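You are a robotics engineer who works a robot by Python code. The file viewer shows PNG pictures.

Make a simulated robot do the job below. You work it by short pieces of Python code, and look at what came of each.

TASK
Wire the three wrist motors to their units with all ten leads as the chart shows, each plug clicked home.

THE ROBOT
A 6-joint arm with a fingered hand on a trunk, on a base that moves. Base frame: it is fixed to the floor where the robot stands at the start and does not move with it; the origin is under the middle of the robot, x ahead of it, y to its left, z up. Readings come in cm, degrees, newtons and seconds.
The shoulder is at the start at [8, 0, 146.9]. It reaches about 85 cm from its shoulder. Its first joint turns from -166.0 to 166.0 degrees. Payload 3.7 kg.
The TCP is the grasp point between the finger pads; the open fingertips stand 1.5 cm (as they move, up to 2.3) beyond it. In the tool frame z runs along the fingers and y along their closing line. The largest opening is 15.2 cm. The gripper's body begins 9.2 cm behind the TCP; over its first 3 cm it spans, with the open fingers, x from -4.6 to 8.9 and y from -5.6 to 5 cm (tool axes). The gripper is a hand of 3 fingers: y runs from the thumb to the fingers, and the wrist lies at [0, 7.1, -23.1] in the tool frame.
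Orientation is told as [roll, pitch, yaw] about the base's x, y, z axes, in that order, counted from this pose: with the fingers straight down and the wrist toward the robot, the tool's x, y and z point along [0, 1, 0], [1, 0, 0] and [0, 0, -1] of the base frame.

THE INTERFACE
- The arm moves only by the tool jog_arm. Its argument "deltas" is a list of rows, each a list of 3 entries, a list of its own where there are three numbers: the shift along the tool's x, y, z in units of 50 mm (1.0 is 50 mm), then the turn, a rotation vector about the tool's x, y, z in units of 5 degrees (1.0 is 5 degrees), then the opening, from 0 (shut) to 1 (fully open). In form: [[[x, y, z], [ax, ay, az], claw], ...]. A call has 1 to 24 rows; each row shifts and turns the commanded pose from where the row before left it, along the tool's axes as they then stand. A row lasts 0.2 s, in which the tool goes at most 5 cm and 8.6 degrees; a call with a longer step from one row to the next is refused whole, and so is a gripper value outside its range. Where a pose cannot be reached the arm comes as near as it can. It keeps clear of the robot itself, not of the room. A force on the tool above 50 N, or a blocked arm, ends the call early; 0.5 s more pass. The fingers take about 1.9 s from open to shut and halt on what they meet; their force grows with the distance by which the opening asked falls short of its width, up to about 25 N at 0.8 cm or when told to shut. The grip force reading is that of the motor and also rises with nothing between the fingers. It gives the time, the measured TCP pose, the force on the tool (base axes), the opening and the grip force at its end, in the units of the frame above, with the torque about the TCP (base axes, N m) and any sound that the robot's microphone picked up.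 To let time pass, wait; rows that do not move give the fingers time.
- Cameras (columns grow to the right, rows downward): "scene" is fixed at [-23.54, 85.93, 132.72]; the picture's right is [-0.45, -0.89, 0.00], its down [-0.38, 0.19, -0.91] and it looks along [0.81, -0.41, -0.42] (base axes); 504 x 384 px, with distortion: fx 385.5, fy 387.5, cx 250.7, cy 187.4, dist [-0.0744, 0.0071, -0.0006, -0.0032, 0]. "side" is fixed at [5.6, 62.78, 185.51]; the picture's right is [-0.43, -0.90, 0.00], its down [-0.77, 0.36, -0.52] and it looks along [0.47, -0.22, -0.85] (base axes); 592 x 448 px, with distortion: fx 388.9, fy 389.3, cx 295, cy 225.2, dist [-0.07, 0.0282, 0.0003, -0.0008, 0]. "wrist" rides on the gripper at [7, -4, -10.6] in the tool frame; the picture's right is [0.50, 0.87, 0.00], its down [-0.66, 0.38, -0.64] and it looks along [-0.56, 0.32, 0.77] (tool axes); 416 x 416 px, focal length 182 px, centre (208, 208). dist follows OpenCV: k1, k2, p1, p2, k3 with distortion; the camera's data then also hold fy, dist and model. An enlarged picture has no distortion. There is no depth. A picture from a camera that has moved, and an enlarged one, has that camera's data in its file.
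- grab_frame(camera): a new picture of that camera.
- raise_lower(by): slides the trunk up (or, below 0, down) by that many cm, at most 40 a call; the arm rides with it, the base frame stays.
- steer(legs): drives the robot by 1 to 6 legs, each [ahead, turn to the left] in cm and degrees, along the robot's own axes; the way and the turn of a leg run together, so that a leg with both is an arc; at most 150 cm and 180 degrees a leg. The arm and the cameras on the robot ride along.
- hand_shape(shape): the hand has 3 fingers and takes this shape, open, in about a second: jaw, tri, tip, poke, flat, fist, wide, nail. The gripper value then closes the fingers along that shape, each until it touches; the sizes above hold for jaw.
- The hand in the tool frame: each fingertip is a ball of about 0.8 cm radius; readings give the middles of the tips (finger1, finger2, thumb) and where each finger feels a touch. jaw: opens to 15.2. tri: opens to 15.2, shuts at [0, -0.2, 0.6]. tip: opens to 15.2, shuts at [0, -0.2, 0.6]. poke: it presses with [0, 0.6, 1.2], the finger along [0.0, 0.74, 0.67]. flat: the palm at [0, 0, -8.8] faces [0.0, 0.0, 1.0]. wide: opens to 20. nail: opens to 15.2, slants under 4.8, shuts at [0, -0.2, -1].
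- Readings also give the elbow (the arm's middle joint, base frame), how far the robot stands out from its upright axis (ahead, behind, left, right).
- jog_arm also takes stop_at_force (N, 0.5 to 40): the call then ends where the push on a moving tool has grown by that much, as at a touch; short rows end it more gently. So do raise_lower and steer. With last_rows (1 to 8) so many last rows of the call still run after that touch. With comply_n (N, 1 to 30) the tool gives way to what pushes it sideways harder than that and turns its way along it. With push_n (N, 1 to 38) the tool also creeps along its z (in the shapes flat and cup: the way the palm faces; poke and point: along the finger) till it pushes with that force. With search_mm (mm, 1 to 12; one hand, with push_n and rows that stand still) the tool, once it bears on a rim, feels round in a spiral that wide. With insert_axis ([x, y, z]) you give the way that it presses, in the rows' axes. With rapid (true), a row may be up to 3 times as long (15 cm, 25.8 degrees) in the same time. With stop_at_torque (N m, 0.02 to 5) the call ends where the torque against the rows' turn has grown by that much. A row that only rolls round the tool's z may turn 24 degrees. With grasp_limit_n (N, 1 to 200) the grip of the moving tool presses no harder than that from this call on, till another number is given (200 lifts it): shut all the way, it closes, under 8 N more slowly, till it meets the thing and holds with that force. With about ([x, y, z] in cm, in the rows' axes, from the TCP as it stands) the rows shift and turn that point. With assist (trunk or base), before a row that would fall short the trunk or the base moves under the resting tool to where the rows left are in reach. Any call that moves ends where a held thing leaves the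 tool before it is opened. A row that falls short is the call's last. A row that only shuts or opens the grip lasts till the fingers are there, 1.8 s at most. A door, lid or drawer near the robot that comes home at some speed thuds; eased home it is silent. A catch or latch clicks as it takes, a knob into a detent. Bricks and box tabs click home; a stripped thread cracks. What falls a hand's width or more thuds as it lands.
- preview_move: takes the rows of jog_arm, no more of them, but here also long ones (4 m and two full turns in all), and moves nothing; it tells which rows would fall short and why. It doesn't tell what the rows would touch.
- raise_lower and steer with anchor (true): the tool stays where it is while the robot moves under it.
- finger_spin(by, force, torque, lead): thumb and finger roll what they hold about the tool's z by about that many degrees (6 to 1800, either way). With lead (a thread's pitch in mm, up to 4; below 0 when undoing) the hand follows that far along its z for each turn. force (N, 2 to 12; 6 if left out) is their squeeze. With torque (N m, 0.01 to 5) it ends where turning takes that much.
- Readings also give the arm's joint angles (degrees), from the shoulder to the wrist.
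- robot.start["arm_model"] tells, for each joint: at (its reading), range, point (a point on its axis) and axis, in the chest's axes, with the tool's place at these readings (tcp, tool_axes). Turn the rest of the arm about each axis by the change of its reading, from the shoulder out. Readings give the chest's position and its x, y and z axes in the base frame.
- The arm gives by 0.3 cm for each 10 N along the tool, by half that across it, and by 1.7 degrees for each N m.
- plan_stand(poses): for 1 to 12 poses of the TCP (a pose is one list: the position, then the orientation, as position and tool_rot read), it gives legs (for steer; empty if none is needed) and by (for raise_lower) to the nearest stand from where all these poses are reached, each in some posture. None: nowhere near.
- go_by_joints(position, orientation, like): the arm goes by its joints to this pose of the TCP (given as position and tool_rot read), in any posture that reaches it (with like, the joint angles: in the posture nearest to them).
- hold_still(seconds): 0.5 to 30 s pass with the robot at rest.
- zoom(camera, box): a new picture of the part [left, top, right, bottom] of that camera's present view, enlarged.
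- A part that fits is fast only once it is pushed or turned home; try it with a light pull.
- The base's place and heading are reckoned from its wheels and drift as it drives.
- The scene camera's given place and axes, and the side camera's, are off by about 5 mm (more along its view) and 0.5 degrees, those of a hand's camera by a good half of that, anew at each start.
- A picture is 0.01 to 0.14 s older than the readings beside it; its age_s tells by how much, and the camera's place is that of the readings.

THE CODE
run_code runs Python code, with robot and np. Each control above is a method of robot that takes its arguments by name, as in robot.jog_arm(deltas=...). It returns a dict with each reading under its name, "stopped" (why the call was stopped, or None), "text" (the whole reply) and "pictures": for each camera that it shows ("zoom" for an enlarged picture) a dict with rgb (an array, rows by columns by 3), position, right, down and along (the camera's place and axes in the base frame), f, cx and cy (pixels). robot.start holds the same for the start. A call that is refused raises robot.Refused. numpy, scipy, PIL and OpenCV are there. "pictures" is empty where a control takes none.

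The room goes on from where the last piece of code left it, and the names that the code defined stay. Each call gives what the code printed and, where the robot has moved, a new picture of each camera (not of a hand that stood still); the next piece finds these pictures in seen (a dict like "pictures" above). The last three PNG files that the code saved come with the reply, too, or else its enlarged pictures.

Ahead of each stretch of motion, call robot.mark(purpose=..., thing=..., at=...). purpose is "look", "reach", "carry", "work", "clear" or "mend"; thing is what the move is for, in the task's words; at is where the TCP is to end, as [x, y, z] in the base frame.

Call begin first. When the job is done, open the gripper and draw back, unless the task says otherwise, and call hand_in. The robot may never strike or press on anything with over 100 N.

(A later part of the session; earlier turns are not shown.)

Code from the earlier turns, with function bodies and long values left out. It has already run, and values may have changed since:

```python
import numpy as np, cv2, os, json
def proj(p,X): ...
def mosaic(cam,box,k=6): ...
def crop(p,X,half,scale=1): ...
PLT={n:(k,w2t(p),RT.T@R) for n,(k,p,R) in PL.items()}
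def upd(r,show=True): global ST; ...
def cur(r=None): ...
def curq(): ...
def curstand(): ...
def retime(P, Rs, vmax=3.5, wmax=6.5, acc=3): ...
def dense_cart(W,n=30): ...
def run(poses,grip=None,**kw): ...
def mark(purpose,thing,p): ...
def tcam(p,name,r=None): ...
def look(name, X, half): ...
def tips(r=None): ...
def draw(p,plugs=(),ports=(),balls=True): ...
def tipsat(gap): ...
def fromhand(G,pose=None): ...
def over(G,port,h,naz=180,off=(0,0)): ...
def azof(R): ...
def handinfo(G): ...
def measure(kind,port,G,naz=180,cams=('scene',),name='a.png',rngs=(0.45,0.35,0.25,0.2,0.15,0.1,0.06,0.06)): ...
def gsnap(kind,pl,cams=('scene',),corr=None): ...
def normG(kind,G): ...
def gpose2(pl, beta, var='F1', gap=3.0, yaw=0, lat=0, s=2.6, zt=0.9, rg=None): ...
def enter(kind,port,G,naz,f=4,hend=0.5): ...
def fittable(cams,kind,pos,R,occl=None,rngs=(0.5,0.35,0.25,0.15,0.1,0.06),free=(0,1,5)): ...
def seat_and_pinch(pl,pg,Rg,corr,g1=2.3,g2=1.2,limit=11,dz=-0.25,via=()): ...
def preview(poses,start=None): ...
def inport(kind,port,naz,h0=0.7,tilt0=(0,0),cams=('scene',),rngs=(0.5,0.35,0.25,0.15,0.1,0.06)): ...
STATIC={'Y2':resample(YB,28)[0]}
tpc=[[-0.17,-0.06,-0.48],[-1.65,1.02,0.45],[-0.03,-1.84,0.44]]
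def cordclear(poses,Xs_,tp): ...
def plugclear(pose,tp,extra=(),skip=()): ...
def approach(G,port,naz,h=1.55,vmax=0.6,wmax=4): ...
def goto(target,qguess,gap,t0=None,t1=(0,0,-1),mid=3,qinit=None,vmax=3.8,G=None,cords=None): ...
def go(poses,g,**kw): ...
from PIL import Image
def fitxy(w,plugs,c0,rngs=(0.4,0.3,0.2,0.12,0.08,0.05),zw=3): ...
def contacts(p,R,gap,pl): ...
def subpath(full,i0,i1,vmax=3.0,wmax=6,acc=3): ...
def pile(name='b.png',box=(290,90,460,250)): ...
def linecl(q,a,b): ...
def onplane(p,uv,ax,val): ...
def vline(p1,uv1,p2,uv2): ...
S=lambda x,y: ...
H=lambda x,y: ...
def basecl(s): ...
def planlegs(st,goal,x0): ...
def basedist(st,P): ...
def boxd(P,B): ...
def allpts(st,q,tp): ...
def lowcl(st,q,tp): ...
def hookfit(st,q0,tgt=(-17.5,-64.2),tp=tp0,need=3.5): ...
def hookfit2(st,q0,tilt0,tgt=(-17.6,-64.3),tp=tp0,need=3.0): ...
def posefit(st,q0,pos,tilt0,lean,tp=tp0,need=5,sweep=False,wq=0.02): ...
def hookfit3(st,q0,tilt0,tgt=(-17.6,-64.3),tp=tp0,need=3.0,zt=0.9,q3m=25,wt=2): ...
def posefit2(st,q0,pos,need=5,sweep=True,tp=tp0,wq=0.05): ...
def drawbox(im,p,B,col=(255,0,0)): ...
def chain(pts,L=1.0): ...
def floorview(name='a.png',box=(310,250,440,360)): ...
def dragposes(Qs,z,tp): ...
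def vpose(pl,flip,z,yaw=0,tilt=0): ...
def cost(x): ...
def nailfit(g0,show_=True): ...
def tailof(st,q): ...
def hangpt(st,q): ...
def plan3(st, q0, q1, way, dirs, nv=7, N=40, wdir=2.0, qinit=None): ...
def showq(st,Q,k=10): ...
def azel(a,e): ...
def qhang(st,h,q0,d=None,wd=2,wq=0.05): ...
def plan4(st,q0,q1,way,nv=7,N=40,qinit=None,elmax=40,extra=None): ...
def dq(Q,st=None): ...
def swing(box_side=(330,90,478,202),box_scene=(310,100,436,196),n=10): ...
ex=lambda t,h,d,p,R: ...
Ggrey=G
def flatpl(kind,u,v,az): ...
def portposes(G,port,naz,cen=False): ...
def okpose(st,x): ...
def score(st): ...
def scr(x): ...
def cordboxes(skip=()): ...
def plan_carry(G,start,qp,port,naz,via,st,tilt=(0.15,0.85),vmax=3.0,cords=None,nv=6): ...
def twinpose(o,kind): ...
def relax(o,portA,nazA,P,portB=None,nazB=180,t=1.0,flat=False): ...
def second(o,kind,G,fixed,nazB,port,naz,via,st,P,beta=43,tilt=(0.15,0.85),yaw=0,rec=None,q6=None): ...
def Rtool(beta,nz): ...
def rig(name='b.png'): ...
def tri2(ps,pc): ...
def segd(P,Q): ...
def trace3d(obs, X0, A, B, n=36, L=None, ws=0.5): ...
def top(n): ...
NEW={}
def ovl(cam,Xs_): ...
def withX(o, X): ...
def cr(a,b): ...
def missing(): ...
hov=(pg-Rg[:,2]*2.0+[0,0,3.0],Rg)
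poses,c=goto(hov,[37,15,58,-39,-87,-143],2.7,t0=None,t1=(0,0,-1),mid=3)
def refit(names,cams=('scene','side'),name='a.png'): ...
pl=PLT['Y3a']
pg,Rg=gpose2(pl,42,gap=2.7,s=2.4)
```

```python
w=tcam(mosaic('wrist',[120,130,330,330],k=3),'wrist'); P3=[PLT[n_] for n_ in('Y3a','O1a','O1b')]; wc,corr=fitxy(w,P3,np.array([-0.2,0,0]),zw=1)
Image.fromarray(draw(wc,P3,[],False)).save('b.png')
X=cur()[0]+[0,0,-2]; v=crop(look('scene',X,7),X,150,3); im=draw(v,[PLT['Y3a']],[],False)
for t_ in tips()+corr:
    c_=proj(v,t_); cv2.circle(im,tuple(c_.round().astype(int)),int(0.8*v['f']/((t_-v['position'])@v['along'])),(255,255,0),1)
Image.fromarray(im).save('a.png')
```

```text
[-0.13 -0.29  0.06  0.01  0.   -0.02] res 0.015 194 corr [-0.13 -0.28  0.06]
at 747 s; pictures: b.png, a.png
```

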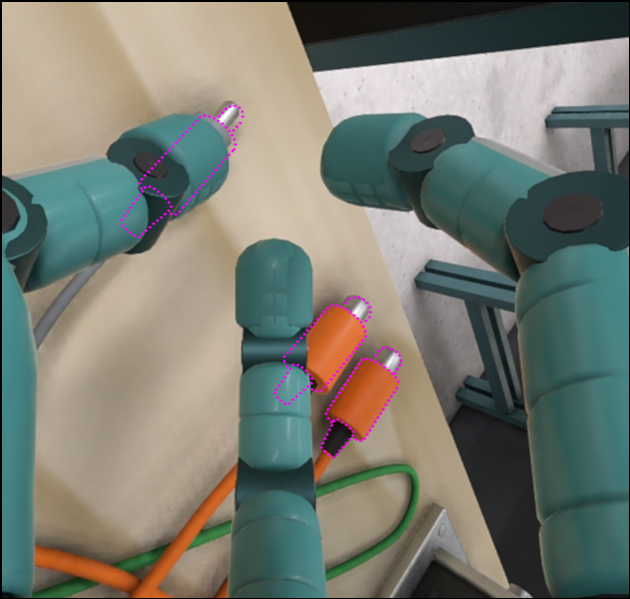

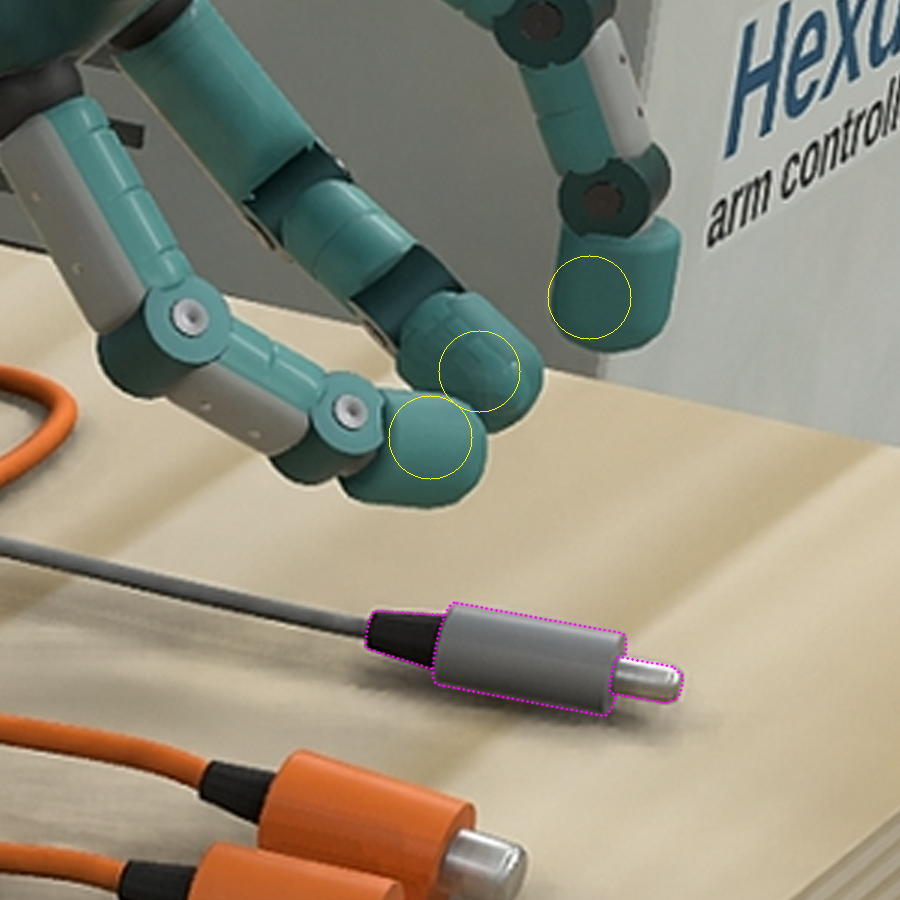

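```python
corr=np.array([-0.22,-0.12,0]); tg=pg-corr+[0,0,1.3]
ps=retime(*dense_cart([cur(),(tg+[0,0,0.8],Rg),(tg,Rg)]),vmax=1.0,wmax=4,acc=1); r=run(ps,grip=2.7/15.2)
w=tcam(mosaic('wrist',[130,120,290,290],k=3),'wrist'); wc,corr=fitxy(w,[PLT['Y3a']],corr,zw=1.5)
Image.fromarray(draw(wc,P3,[],False)).save('b.png')
```

```text
t=747.7 tcp [-25.59 -42.44  85.22] F [-0.9  0.1  0.8] gap 2.7 ff 0.0 q [  36   13   63  -39  -91 -146] zc 145.5 | joints allow a turn about the tool's z of: [40.0, -20.0]
   left [ 0.03 -0.02  0.06] 0.19
[-0.36 -0.26 -0.02 -0.   -0.   -0.  ] res 0.012 68 corr [-0.36 -0.26 -0.02]
at 748 s; pictures: scene, wrist, side, b.png
```

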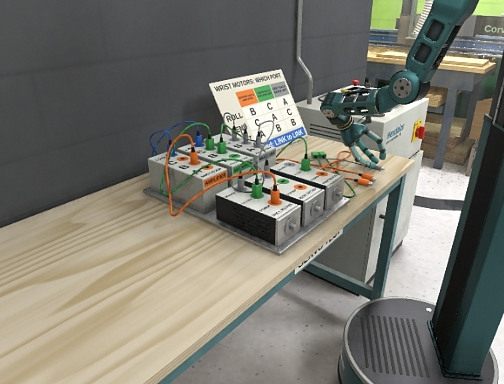

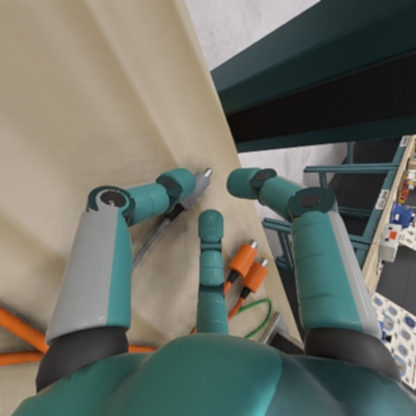

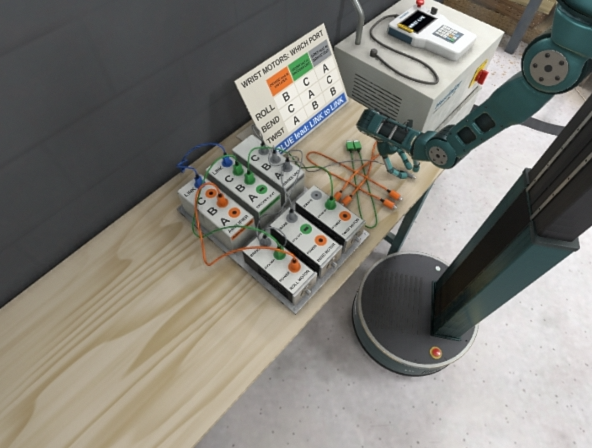

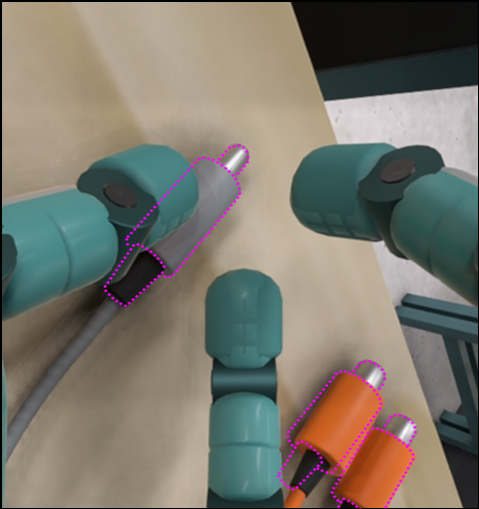

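```python
corr=np.array([-0.32,-0.24,0.0])
ok=seat_and_pinch(pl,pg,Rg,corr,g1=2.5,g2=1.2,limit=11,dz=-0.3)
G,V=gsnap('grey',pl,cams=('scene','side'),corr=corr)
```

```text
t=749.7 tcp [-25.33 -42.35  83.89] F [-0.4  0.   2.6] gap 2.55 ff 0.1 q [  36   15   57  -39  -88 -143] zc 145.64 | touch: [-, -, [-0.54, -2.17, 1.47]] ; joints allow a turn about the tool's z of: [30.0, -20.0] ; stopped in row 6: the force on the tool changed by as much as was asked; the commanded pose now lies on the row's line, as far along as the tool got
   left [-0.13  0.   -0.31] 0.17
   tips over table 0.84 [ 0.13 -0.   -0.09]
t=751.0 tcp [-25.44 -42.29  83.66] F [-0.8 -0.5  3.3] gap 1.83 ff 10.9 q [  36   15   56  -39  -87 -142] zc 145.64 | mean force: [0.57, -0.58, 2.82] ; touch: [[0.41, 0.23, 1.1], [-0.98, 0.24, 0.49], [-0.26, -1.13, 0.64]] ; joints allow a turn about the tool's z of: [30.0, -20.0]
   left [ 0.11 -0.06 -0.07] 0.1
[[0.61, 0.34, 0.1], [-1.32, 0.84, 0.51], [-0.02, -1.53, 0.48]]
  fit moved [-0.26  0.01  0.04] [ 0.6  1.  -4.6] res 0.011
  tips in plug frame [[-0.05, 1.46, -2.19], [-1.32, 0.01, -2.84], [1.37, 0.2, -2.86]] beta 41
at 751 s; pictures: scene, wrist, side, a.png
```

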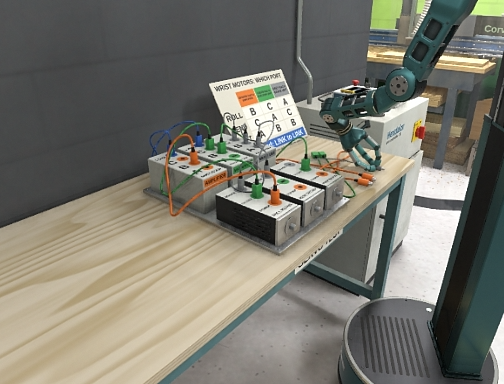

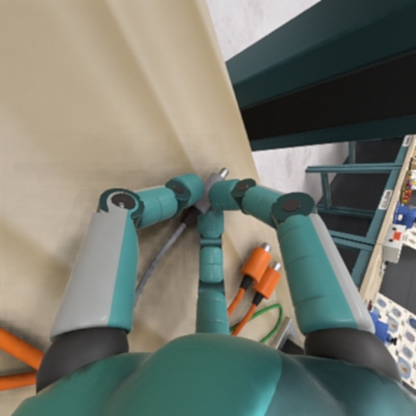

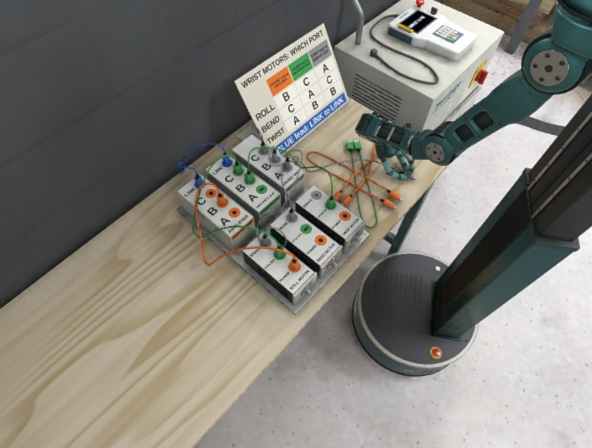

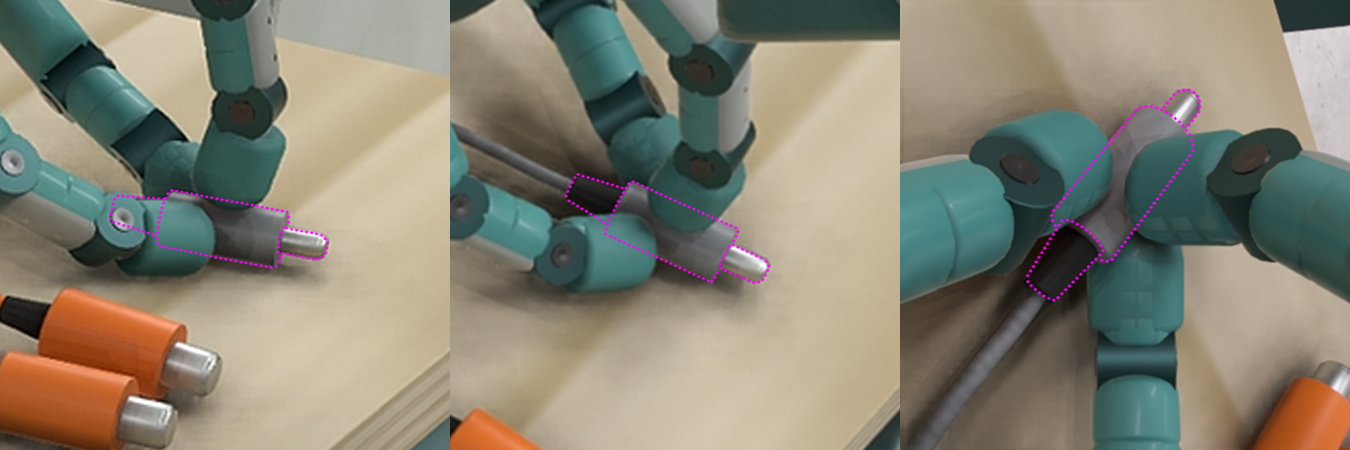

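```python
p,R=cur(); mark('carry','grey TWIST lead plug to TWIST BRAKE',over(Ggrey,'twistB',0.8,236)[0])
r=run([(p+[0.05*z,0.04*z,z],R) for z in(0.4,1.0,1.9,3.0)]); print(r['fingertips'])
G0=(G[0]-R.T@corr,G[1])
ps_,Rs_=fromhand(G0); G,V=gsnap('grey',('grey',ps_+corr,Rs_),cams=('scene','side'),corr=corr)
G=normG('grey',(G[0]-cur()[1].T@corr,G[1])); handinfo(G)
```

```text
t=752.3 tcp [-25.38 -42.13  86.57] F [-0.3  0.4 -0.2] gap 1.95 ff 5.8 q [  36   13   67  -39  -94 -147] zc 145.64 | touch: [-, [-1.16, 0.2, 0.41], [-0.3, -1.0, 0.51]] ; joints allow a turn about the tool's z of: [50.0, -20.0]
   left [ 0.09 -0.04  0.09] 0.5
[[0.85, 0.47, 0.18], [-1.38, 0.76, 0.47], [0.05, -1.57, 0.59]]
  fit moved [ 0.07 -0.06 -0.12] [ -0.    1.1 -16.2] res 0.008
  tips in plug frame [[-0.55, 1.57, -1.84], [-1.24, -0.34, -2.84], [1.31, 0.61, -2.6]] beta 41
  tips in plug frame [[0.27, 1.66, -1.48], [-1.11, 0.16, -2.48], [1.62, 0.06, -2.24]] beta 41
at 752 s; pictures: scene, wrist, side, a.png
```

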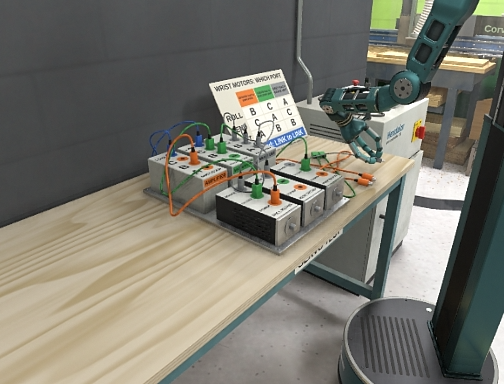

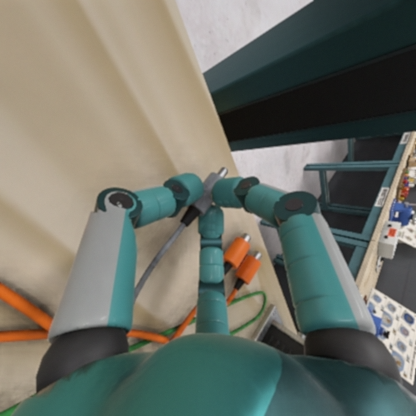

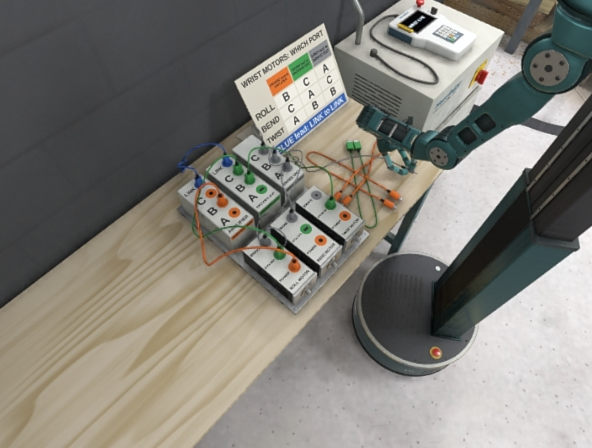

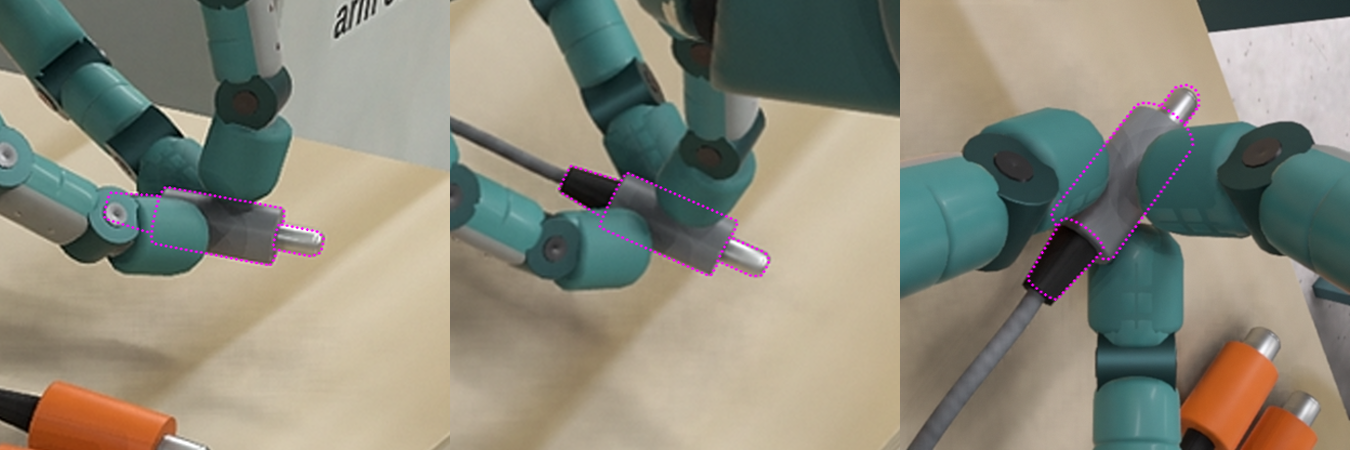

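```python
G=(G[0]+G[1][:,0]*0.25-G[1][:,2]*-0.1,G[1]); handinfo(G)
naz=238
via=[(-24,-39,89),(-17,-31,95),(-12,-22,100.5),(-10.3,-14,101.5),(-11.4,-11.2,97)]
Dn,full,c=plan_carry(G,cur(),curq(),'twistB',naz,via,curstand(),tilt=(0.1,0.8),cords=['Y1','Y2'],vmax=2.6)
print([fromhand(G,x)[0].round().astype(int).tolist() for x in full]); print(c['Q'][::3].round().astype(int).tolist()); print(cordclear(full,[STATIC['G2']],tpc)); print([plugclear(x,tpc) for x in full])
```

```text
tips in plug frame [[0.02, 1.66, -1.58], [-1.36, 0.16, -2.58], [1.37, 0.06, -2.34]] beta 41
  rows 23 margins [129.  53.  17. 125.  19.   6.] hand 3.9 arm 14.5 maxdq 7 end [  15.  -13.  108.   15.  -29. -157.]
[[-27, -42, 86], [-27, -42, 86], [-26, -41, 88], [-24, -39, 89], [-23, -38, 90], [-21, -36, 91], [-20, -34, 93], [-18, -33, 94], [-17, -31, 95], [-16, -29, 96], [-15, -28, 97], [-14, -26, 98], [-13, -25, 99], [-12, -23, 100], [-11, -20, 101], [-11, -18, 101], [-11, -15, 101], [-11, -13, 100], [-11, -11, 98], [-11, -11, 96], [-12, -11, 94], [-12, -11, 93], [-12, -11, 92]]
[[35, 12, 69, -39, -94, -148], [26, 7, 87, -37, -95, -157], [17, 6, 101, -34, -95, -163], [12, 4, 114, -28, -91, -165], [10, 0, 126, -21, -82, -166], [8, -4, 129, -12, -68, -163], [9, -7, 120, 1, -50, -159], [15, -12, 109, 14, -33, -156]]
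[13.5, 12.8, 12.4, 12.5, 12.2, 11.1, 10.1, 9.2, 8.1, 7.3, 7.1, 6.5, 6.0, 5.6, 4.9, 4.6, 4.3, 3.5, 1.5, -0.2, 0.5, 1.7, 1.4]
[19.7, 18.9, 18.1, 17.8, 16.8, 15.2, 13.8, 12.7, 11.9, 11.5, 11.4, 11.3, 11.0, 10.8, 10.4, 9.7, 8.7, 7.3, 5.8, 4.5, 3.4, 2.6, 2.2]
at 752 s; pictures: none, as the robot has not moved
```

```python
if preview(full):
    r=run(full[:17])
    RV=rig()
```

```text
preview: every row is in reach
t=756.2 tcp [-11.39 -14.76 103.45] F [-0.1 -1.  -0.7] gap 1.85 ff 5.3 q [   7   -4  128   -9  -63 -162] zc 145.64 | touch: [-, [-1.09, 0.23, 0.46], [-0.31, -1.0, 0.51]] ; joints allow a turn about the tool's z of: [80.0, 0.0]
   left [ 0.04 -0.15  0.06] 0.15
at 756 s; pictures: scene, wrist, side, b.png, c.png
```

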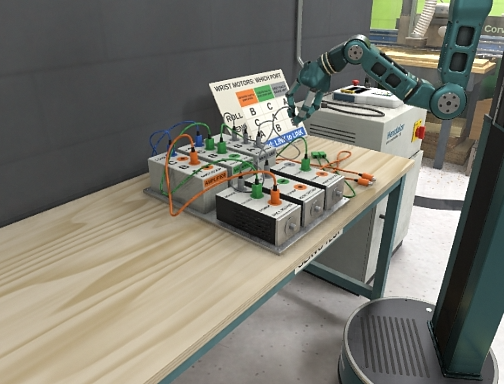

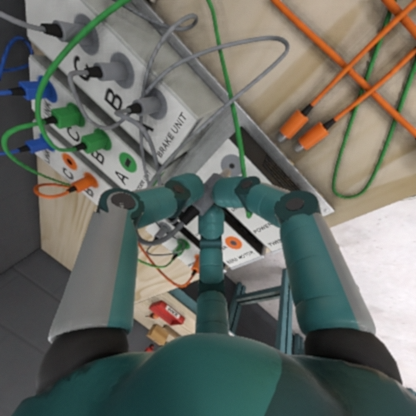

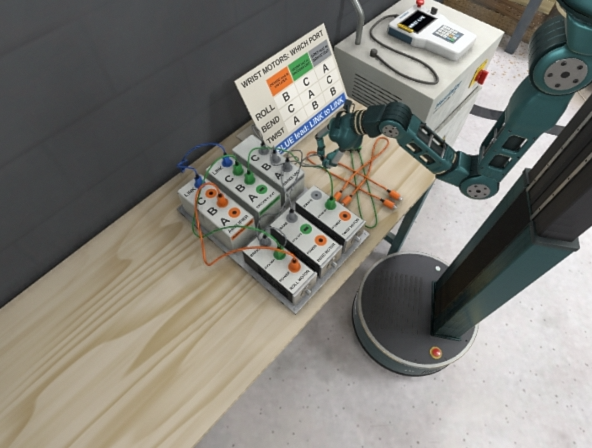

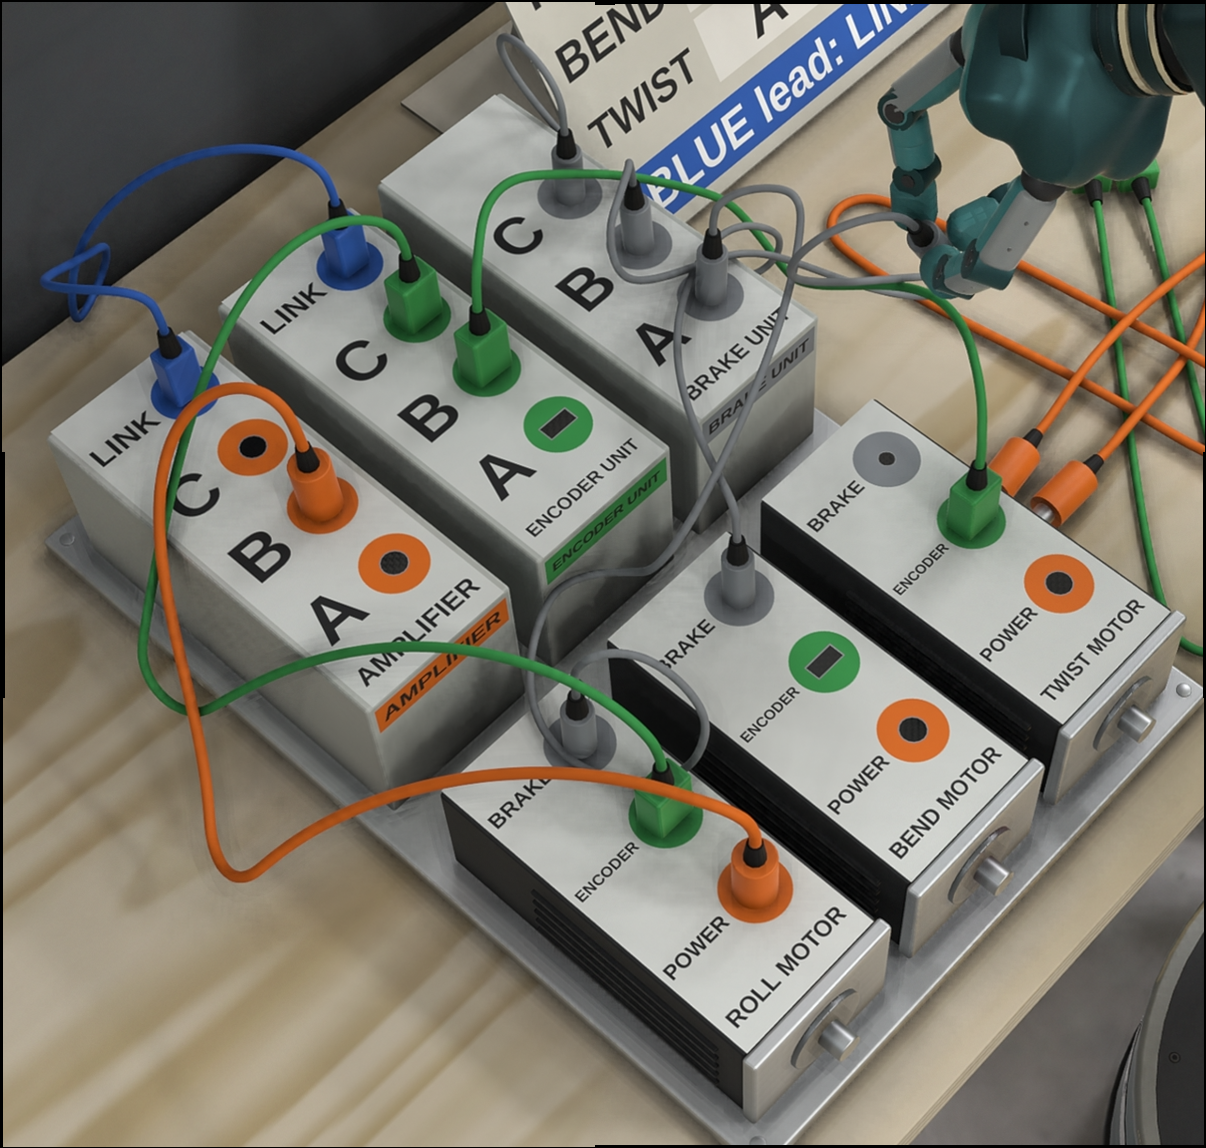

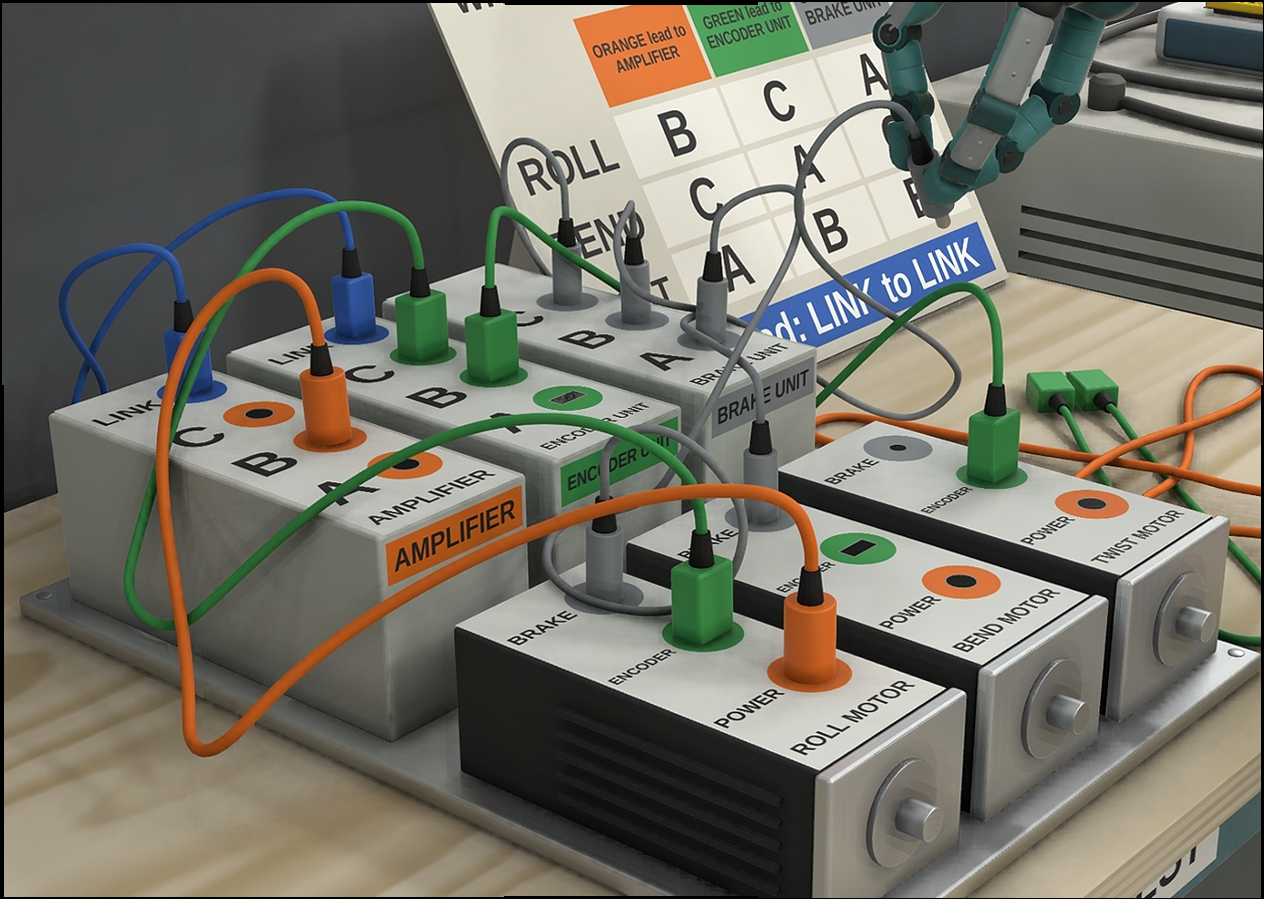

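```python
ps=subpath(full,17,len(full)-1,vmax=1.6,wmax=5,acc=2)
r=run(ps)
G,V=measure('grey','twistB',G,naz,cams=('scene','side')); G=normG('grey',G); handinfo(G)
RV=rig()
```

```text
t=758.0 tcp [-12.57 -12.04  94.84] F [ 0.6 -0.3  1.1] gap 1.84 ff 4.7 q [  16  -12  108   16  -30 -158] zc 145.64 | touch: [-, [-1.04, 0.23, 0.52], [-0.35, -0.89, 0.5]] ; joints allow a turn about the tool's z of: [130.0, 0.0]
   left [ 0.03  0.15 -0.01] 0.56
cam fix [-0.01 -0.04 -0.17  0.26  0.07  0.04] res 0.010 n 335
  fit moved [-0.17  0.15 -0.24] [ -3.2  -2.5 -39.3] res 0.007
  true-reading [-0.03 -0.02 -0.11] plug-port [-0.3  -0.19  2.73] tilt/yaw [-0.9  4.3 39.6]
  tips in plug frame [[0.1, 1.55, -1.32], [-1.23, 0.11, -2.42], [1.45, 0.13, -2.34]] beta 44
at 758 s; pictures: scene, wrist, side, a.png, b.png, c.png
```

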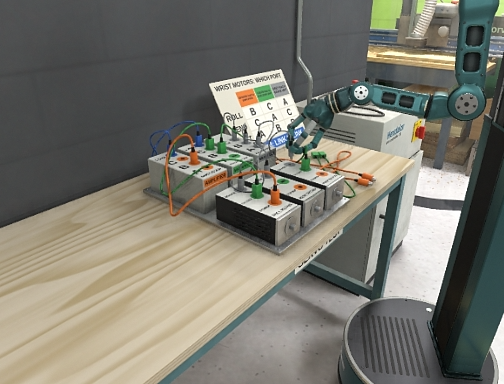

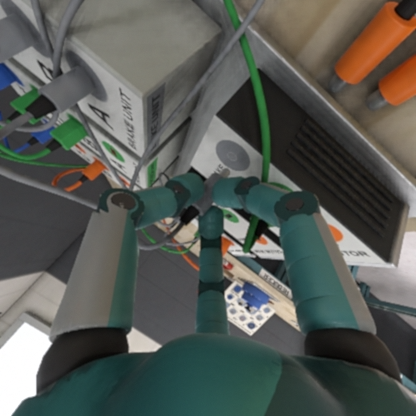

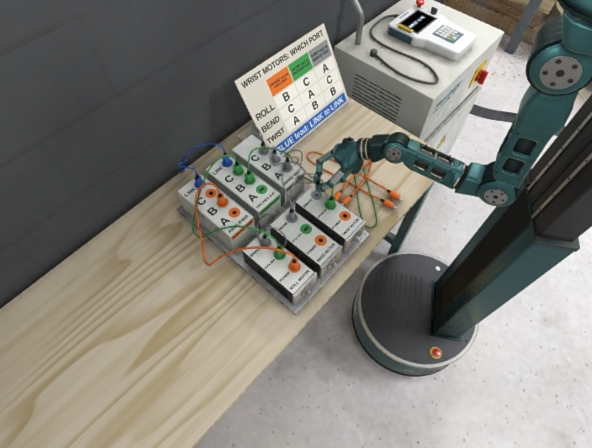

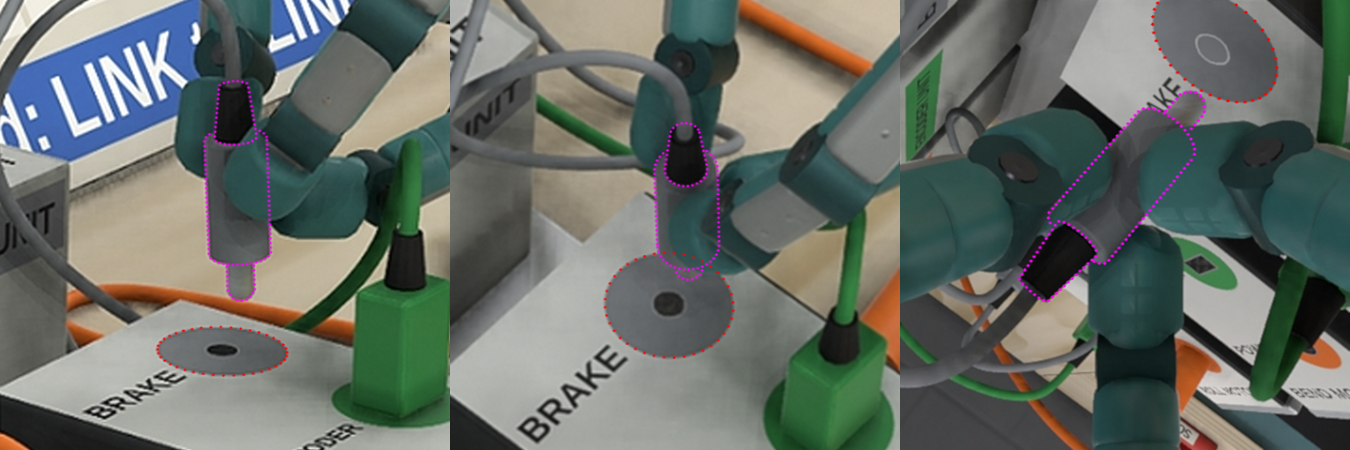

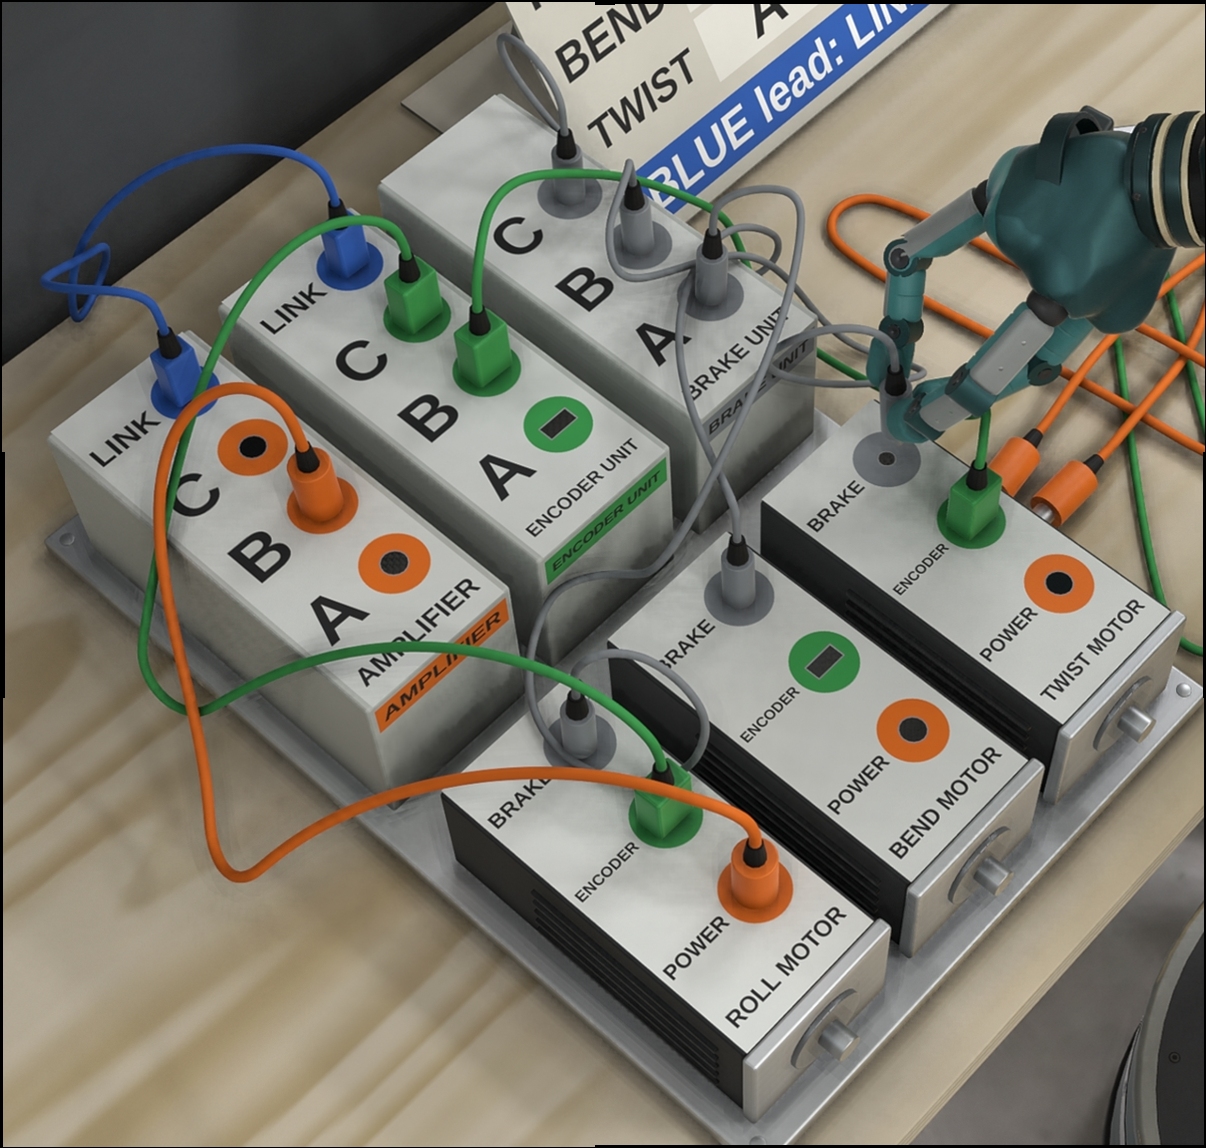

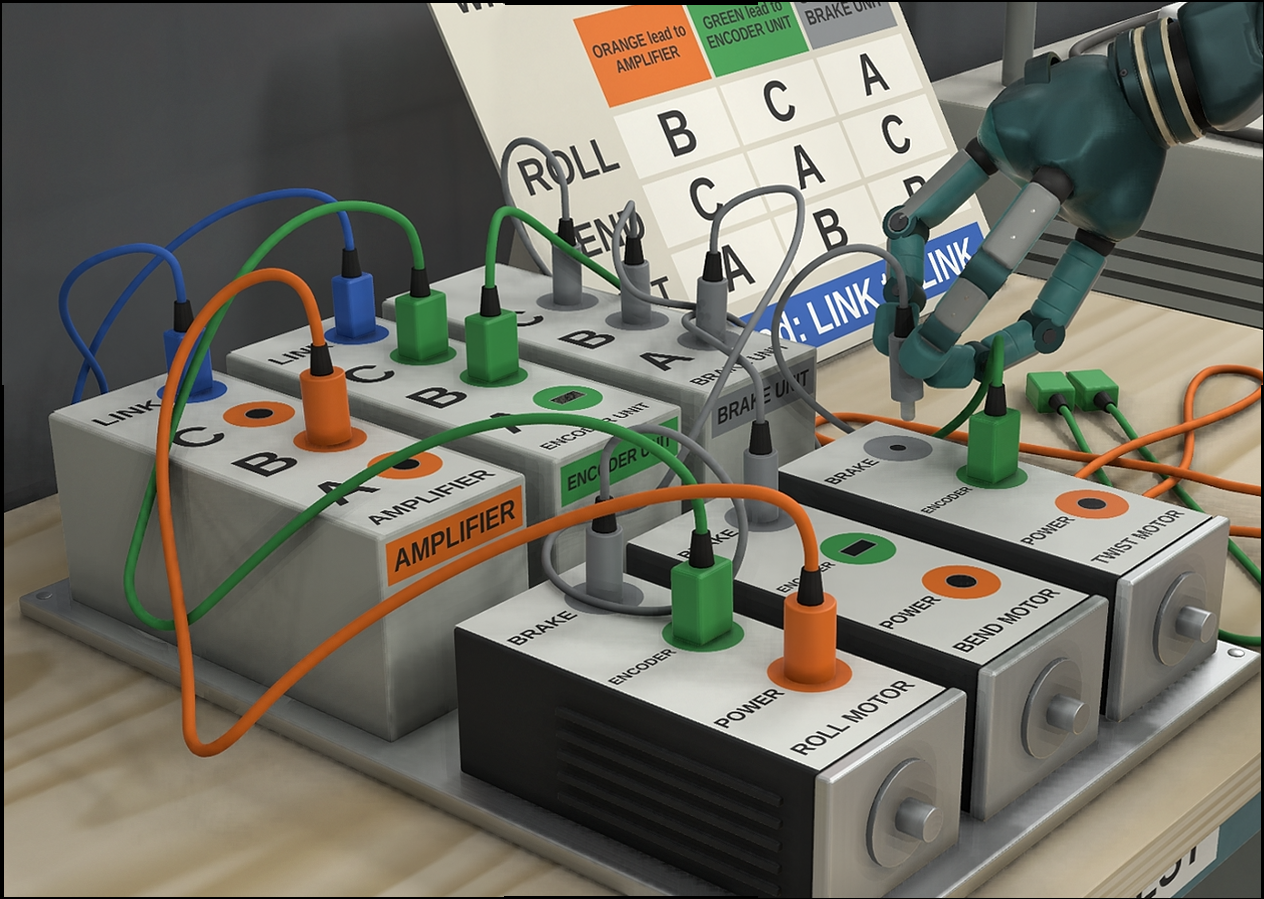

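```python
if approach(G,'twistB',naz,h=1.5):
    G,V=measure('grey','twistB',G,naz,cams=('scene','side')); G=normG('grey',G); handinfo(G)
```

```text
rows 4 margins [148.  52.  41. 140.  71.   6.] hand 2.2 arm 12.6 maxdq 5 end [  15.  -13.   99.   24.  -16. -166.]
t=759.1 tcp [-12.3  -11.94  93.54] F [-0.1  1.7  0. ] gap 1.84 ff 4.8 q [  15  -14  103   21  -19 -162] zc 145.64 | touch: [-, [-1.17, 0.18, 0.46], [-0.37, -1.02, 0.5]] ; joints allow a turn about the tool's z of: [0.0, 0.0]
   left [-0.14  0.02  0.01] 0.52
cam fix [ 0.    0.01 -0.09  0.26  0.04 -0.05] res 0.009 n 268
  fit moved [-0.07  0.05  0.02] [ 0.2 -0.4 -2.8] res 0.006
  true-reading [ 0.01  0.03 -0.04] plug-port [0.07 0.01 1.44] tilt/yaw [ 0.5 -0.2  2.9]
  tips in plug frame [[0.16, 1.52, -1.38], [-1.17, 0.07, -2.45], [1.51, 0.11, -2.4]] beta 44
at 759 s; pictures: scene, wrist, side, a.png
```

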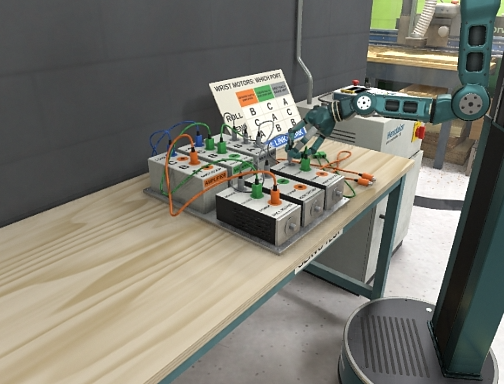

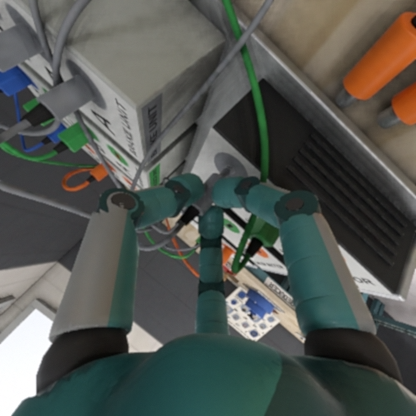

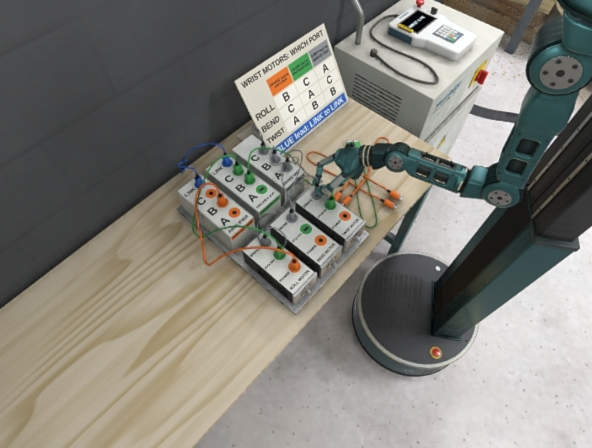

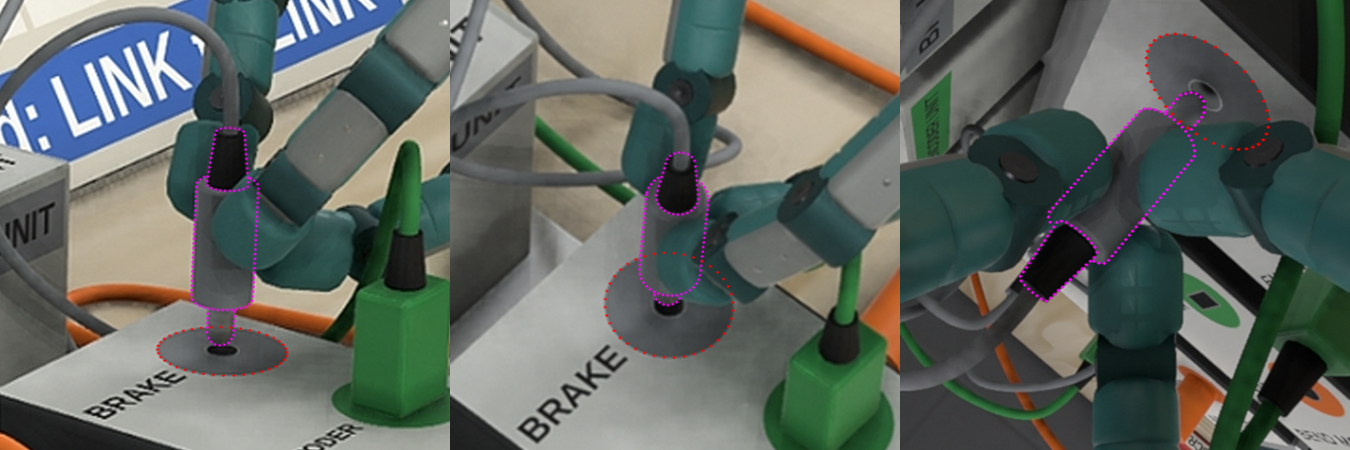

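```python
mark('work','grey TWIST lead plug into TWIST BRAKE',over(G,'twistB',0,naz)[0])
ok=enter('grey','twistB',G,naz,f=2.5)
pos,Rp,crr=inport('grey','twistB',naz,h0=0.8,cams=('scene','side'))
import linecache
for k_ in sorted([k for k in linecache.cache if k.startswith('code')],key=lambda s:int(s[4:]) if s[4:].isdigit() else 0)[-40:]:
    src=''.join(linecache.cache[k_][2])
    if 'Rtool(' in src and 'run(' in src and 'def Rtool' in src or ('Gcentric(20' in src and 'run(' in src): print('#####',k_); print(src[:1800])
```

```text
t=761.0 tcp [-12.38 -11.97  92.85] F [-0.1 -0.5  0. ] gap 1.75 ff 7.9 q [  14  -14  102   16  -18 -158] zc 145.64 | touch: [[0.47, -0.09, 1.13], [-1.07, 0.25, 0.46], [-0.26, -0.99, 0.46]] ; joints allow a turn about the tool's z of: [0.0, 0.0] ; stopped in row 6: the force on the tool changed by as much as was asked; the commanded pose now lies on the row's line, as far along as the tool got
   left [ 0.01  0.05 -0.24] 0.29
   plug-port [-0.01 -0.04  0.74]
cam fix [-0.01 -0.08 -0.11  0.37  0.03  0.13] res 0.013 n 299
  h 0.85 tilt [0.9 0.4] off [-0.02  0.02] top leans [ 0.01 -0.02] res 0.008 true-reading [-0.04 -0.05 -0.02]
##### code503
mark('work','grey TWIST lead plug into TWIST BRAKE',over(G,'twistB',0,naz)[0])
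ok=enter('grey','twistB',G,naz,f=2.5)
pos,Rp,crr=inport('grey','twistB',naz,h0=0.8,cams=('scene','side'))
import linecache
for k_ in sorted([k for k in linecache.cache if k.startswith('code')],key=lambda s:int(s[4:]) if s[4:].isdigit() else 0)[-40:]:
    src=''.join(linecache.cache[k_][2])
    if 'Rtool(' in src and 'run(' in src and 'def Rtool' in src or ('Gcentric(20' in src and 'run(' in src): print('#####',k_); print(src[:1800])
at 761 s; pictures: scene, wrist, side, a.png
```

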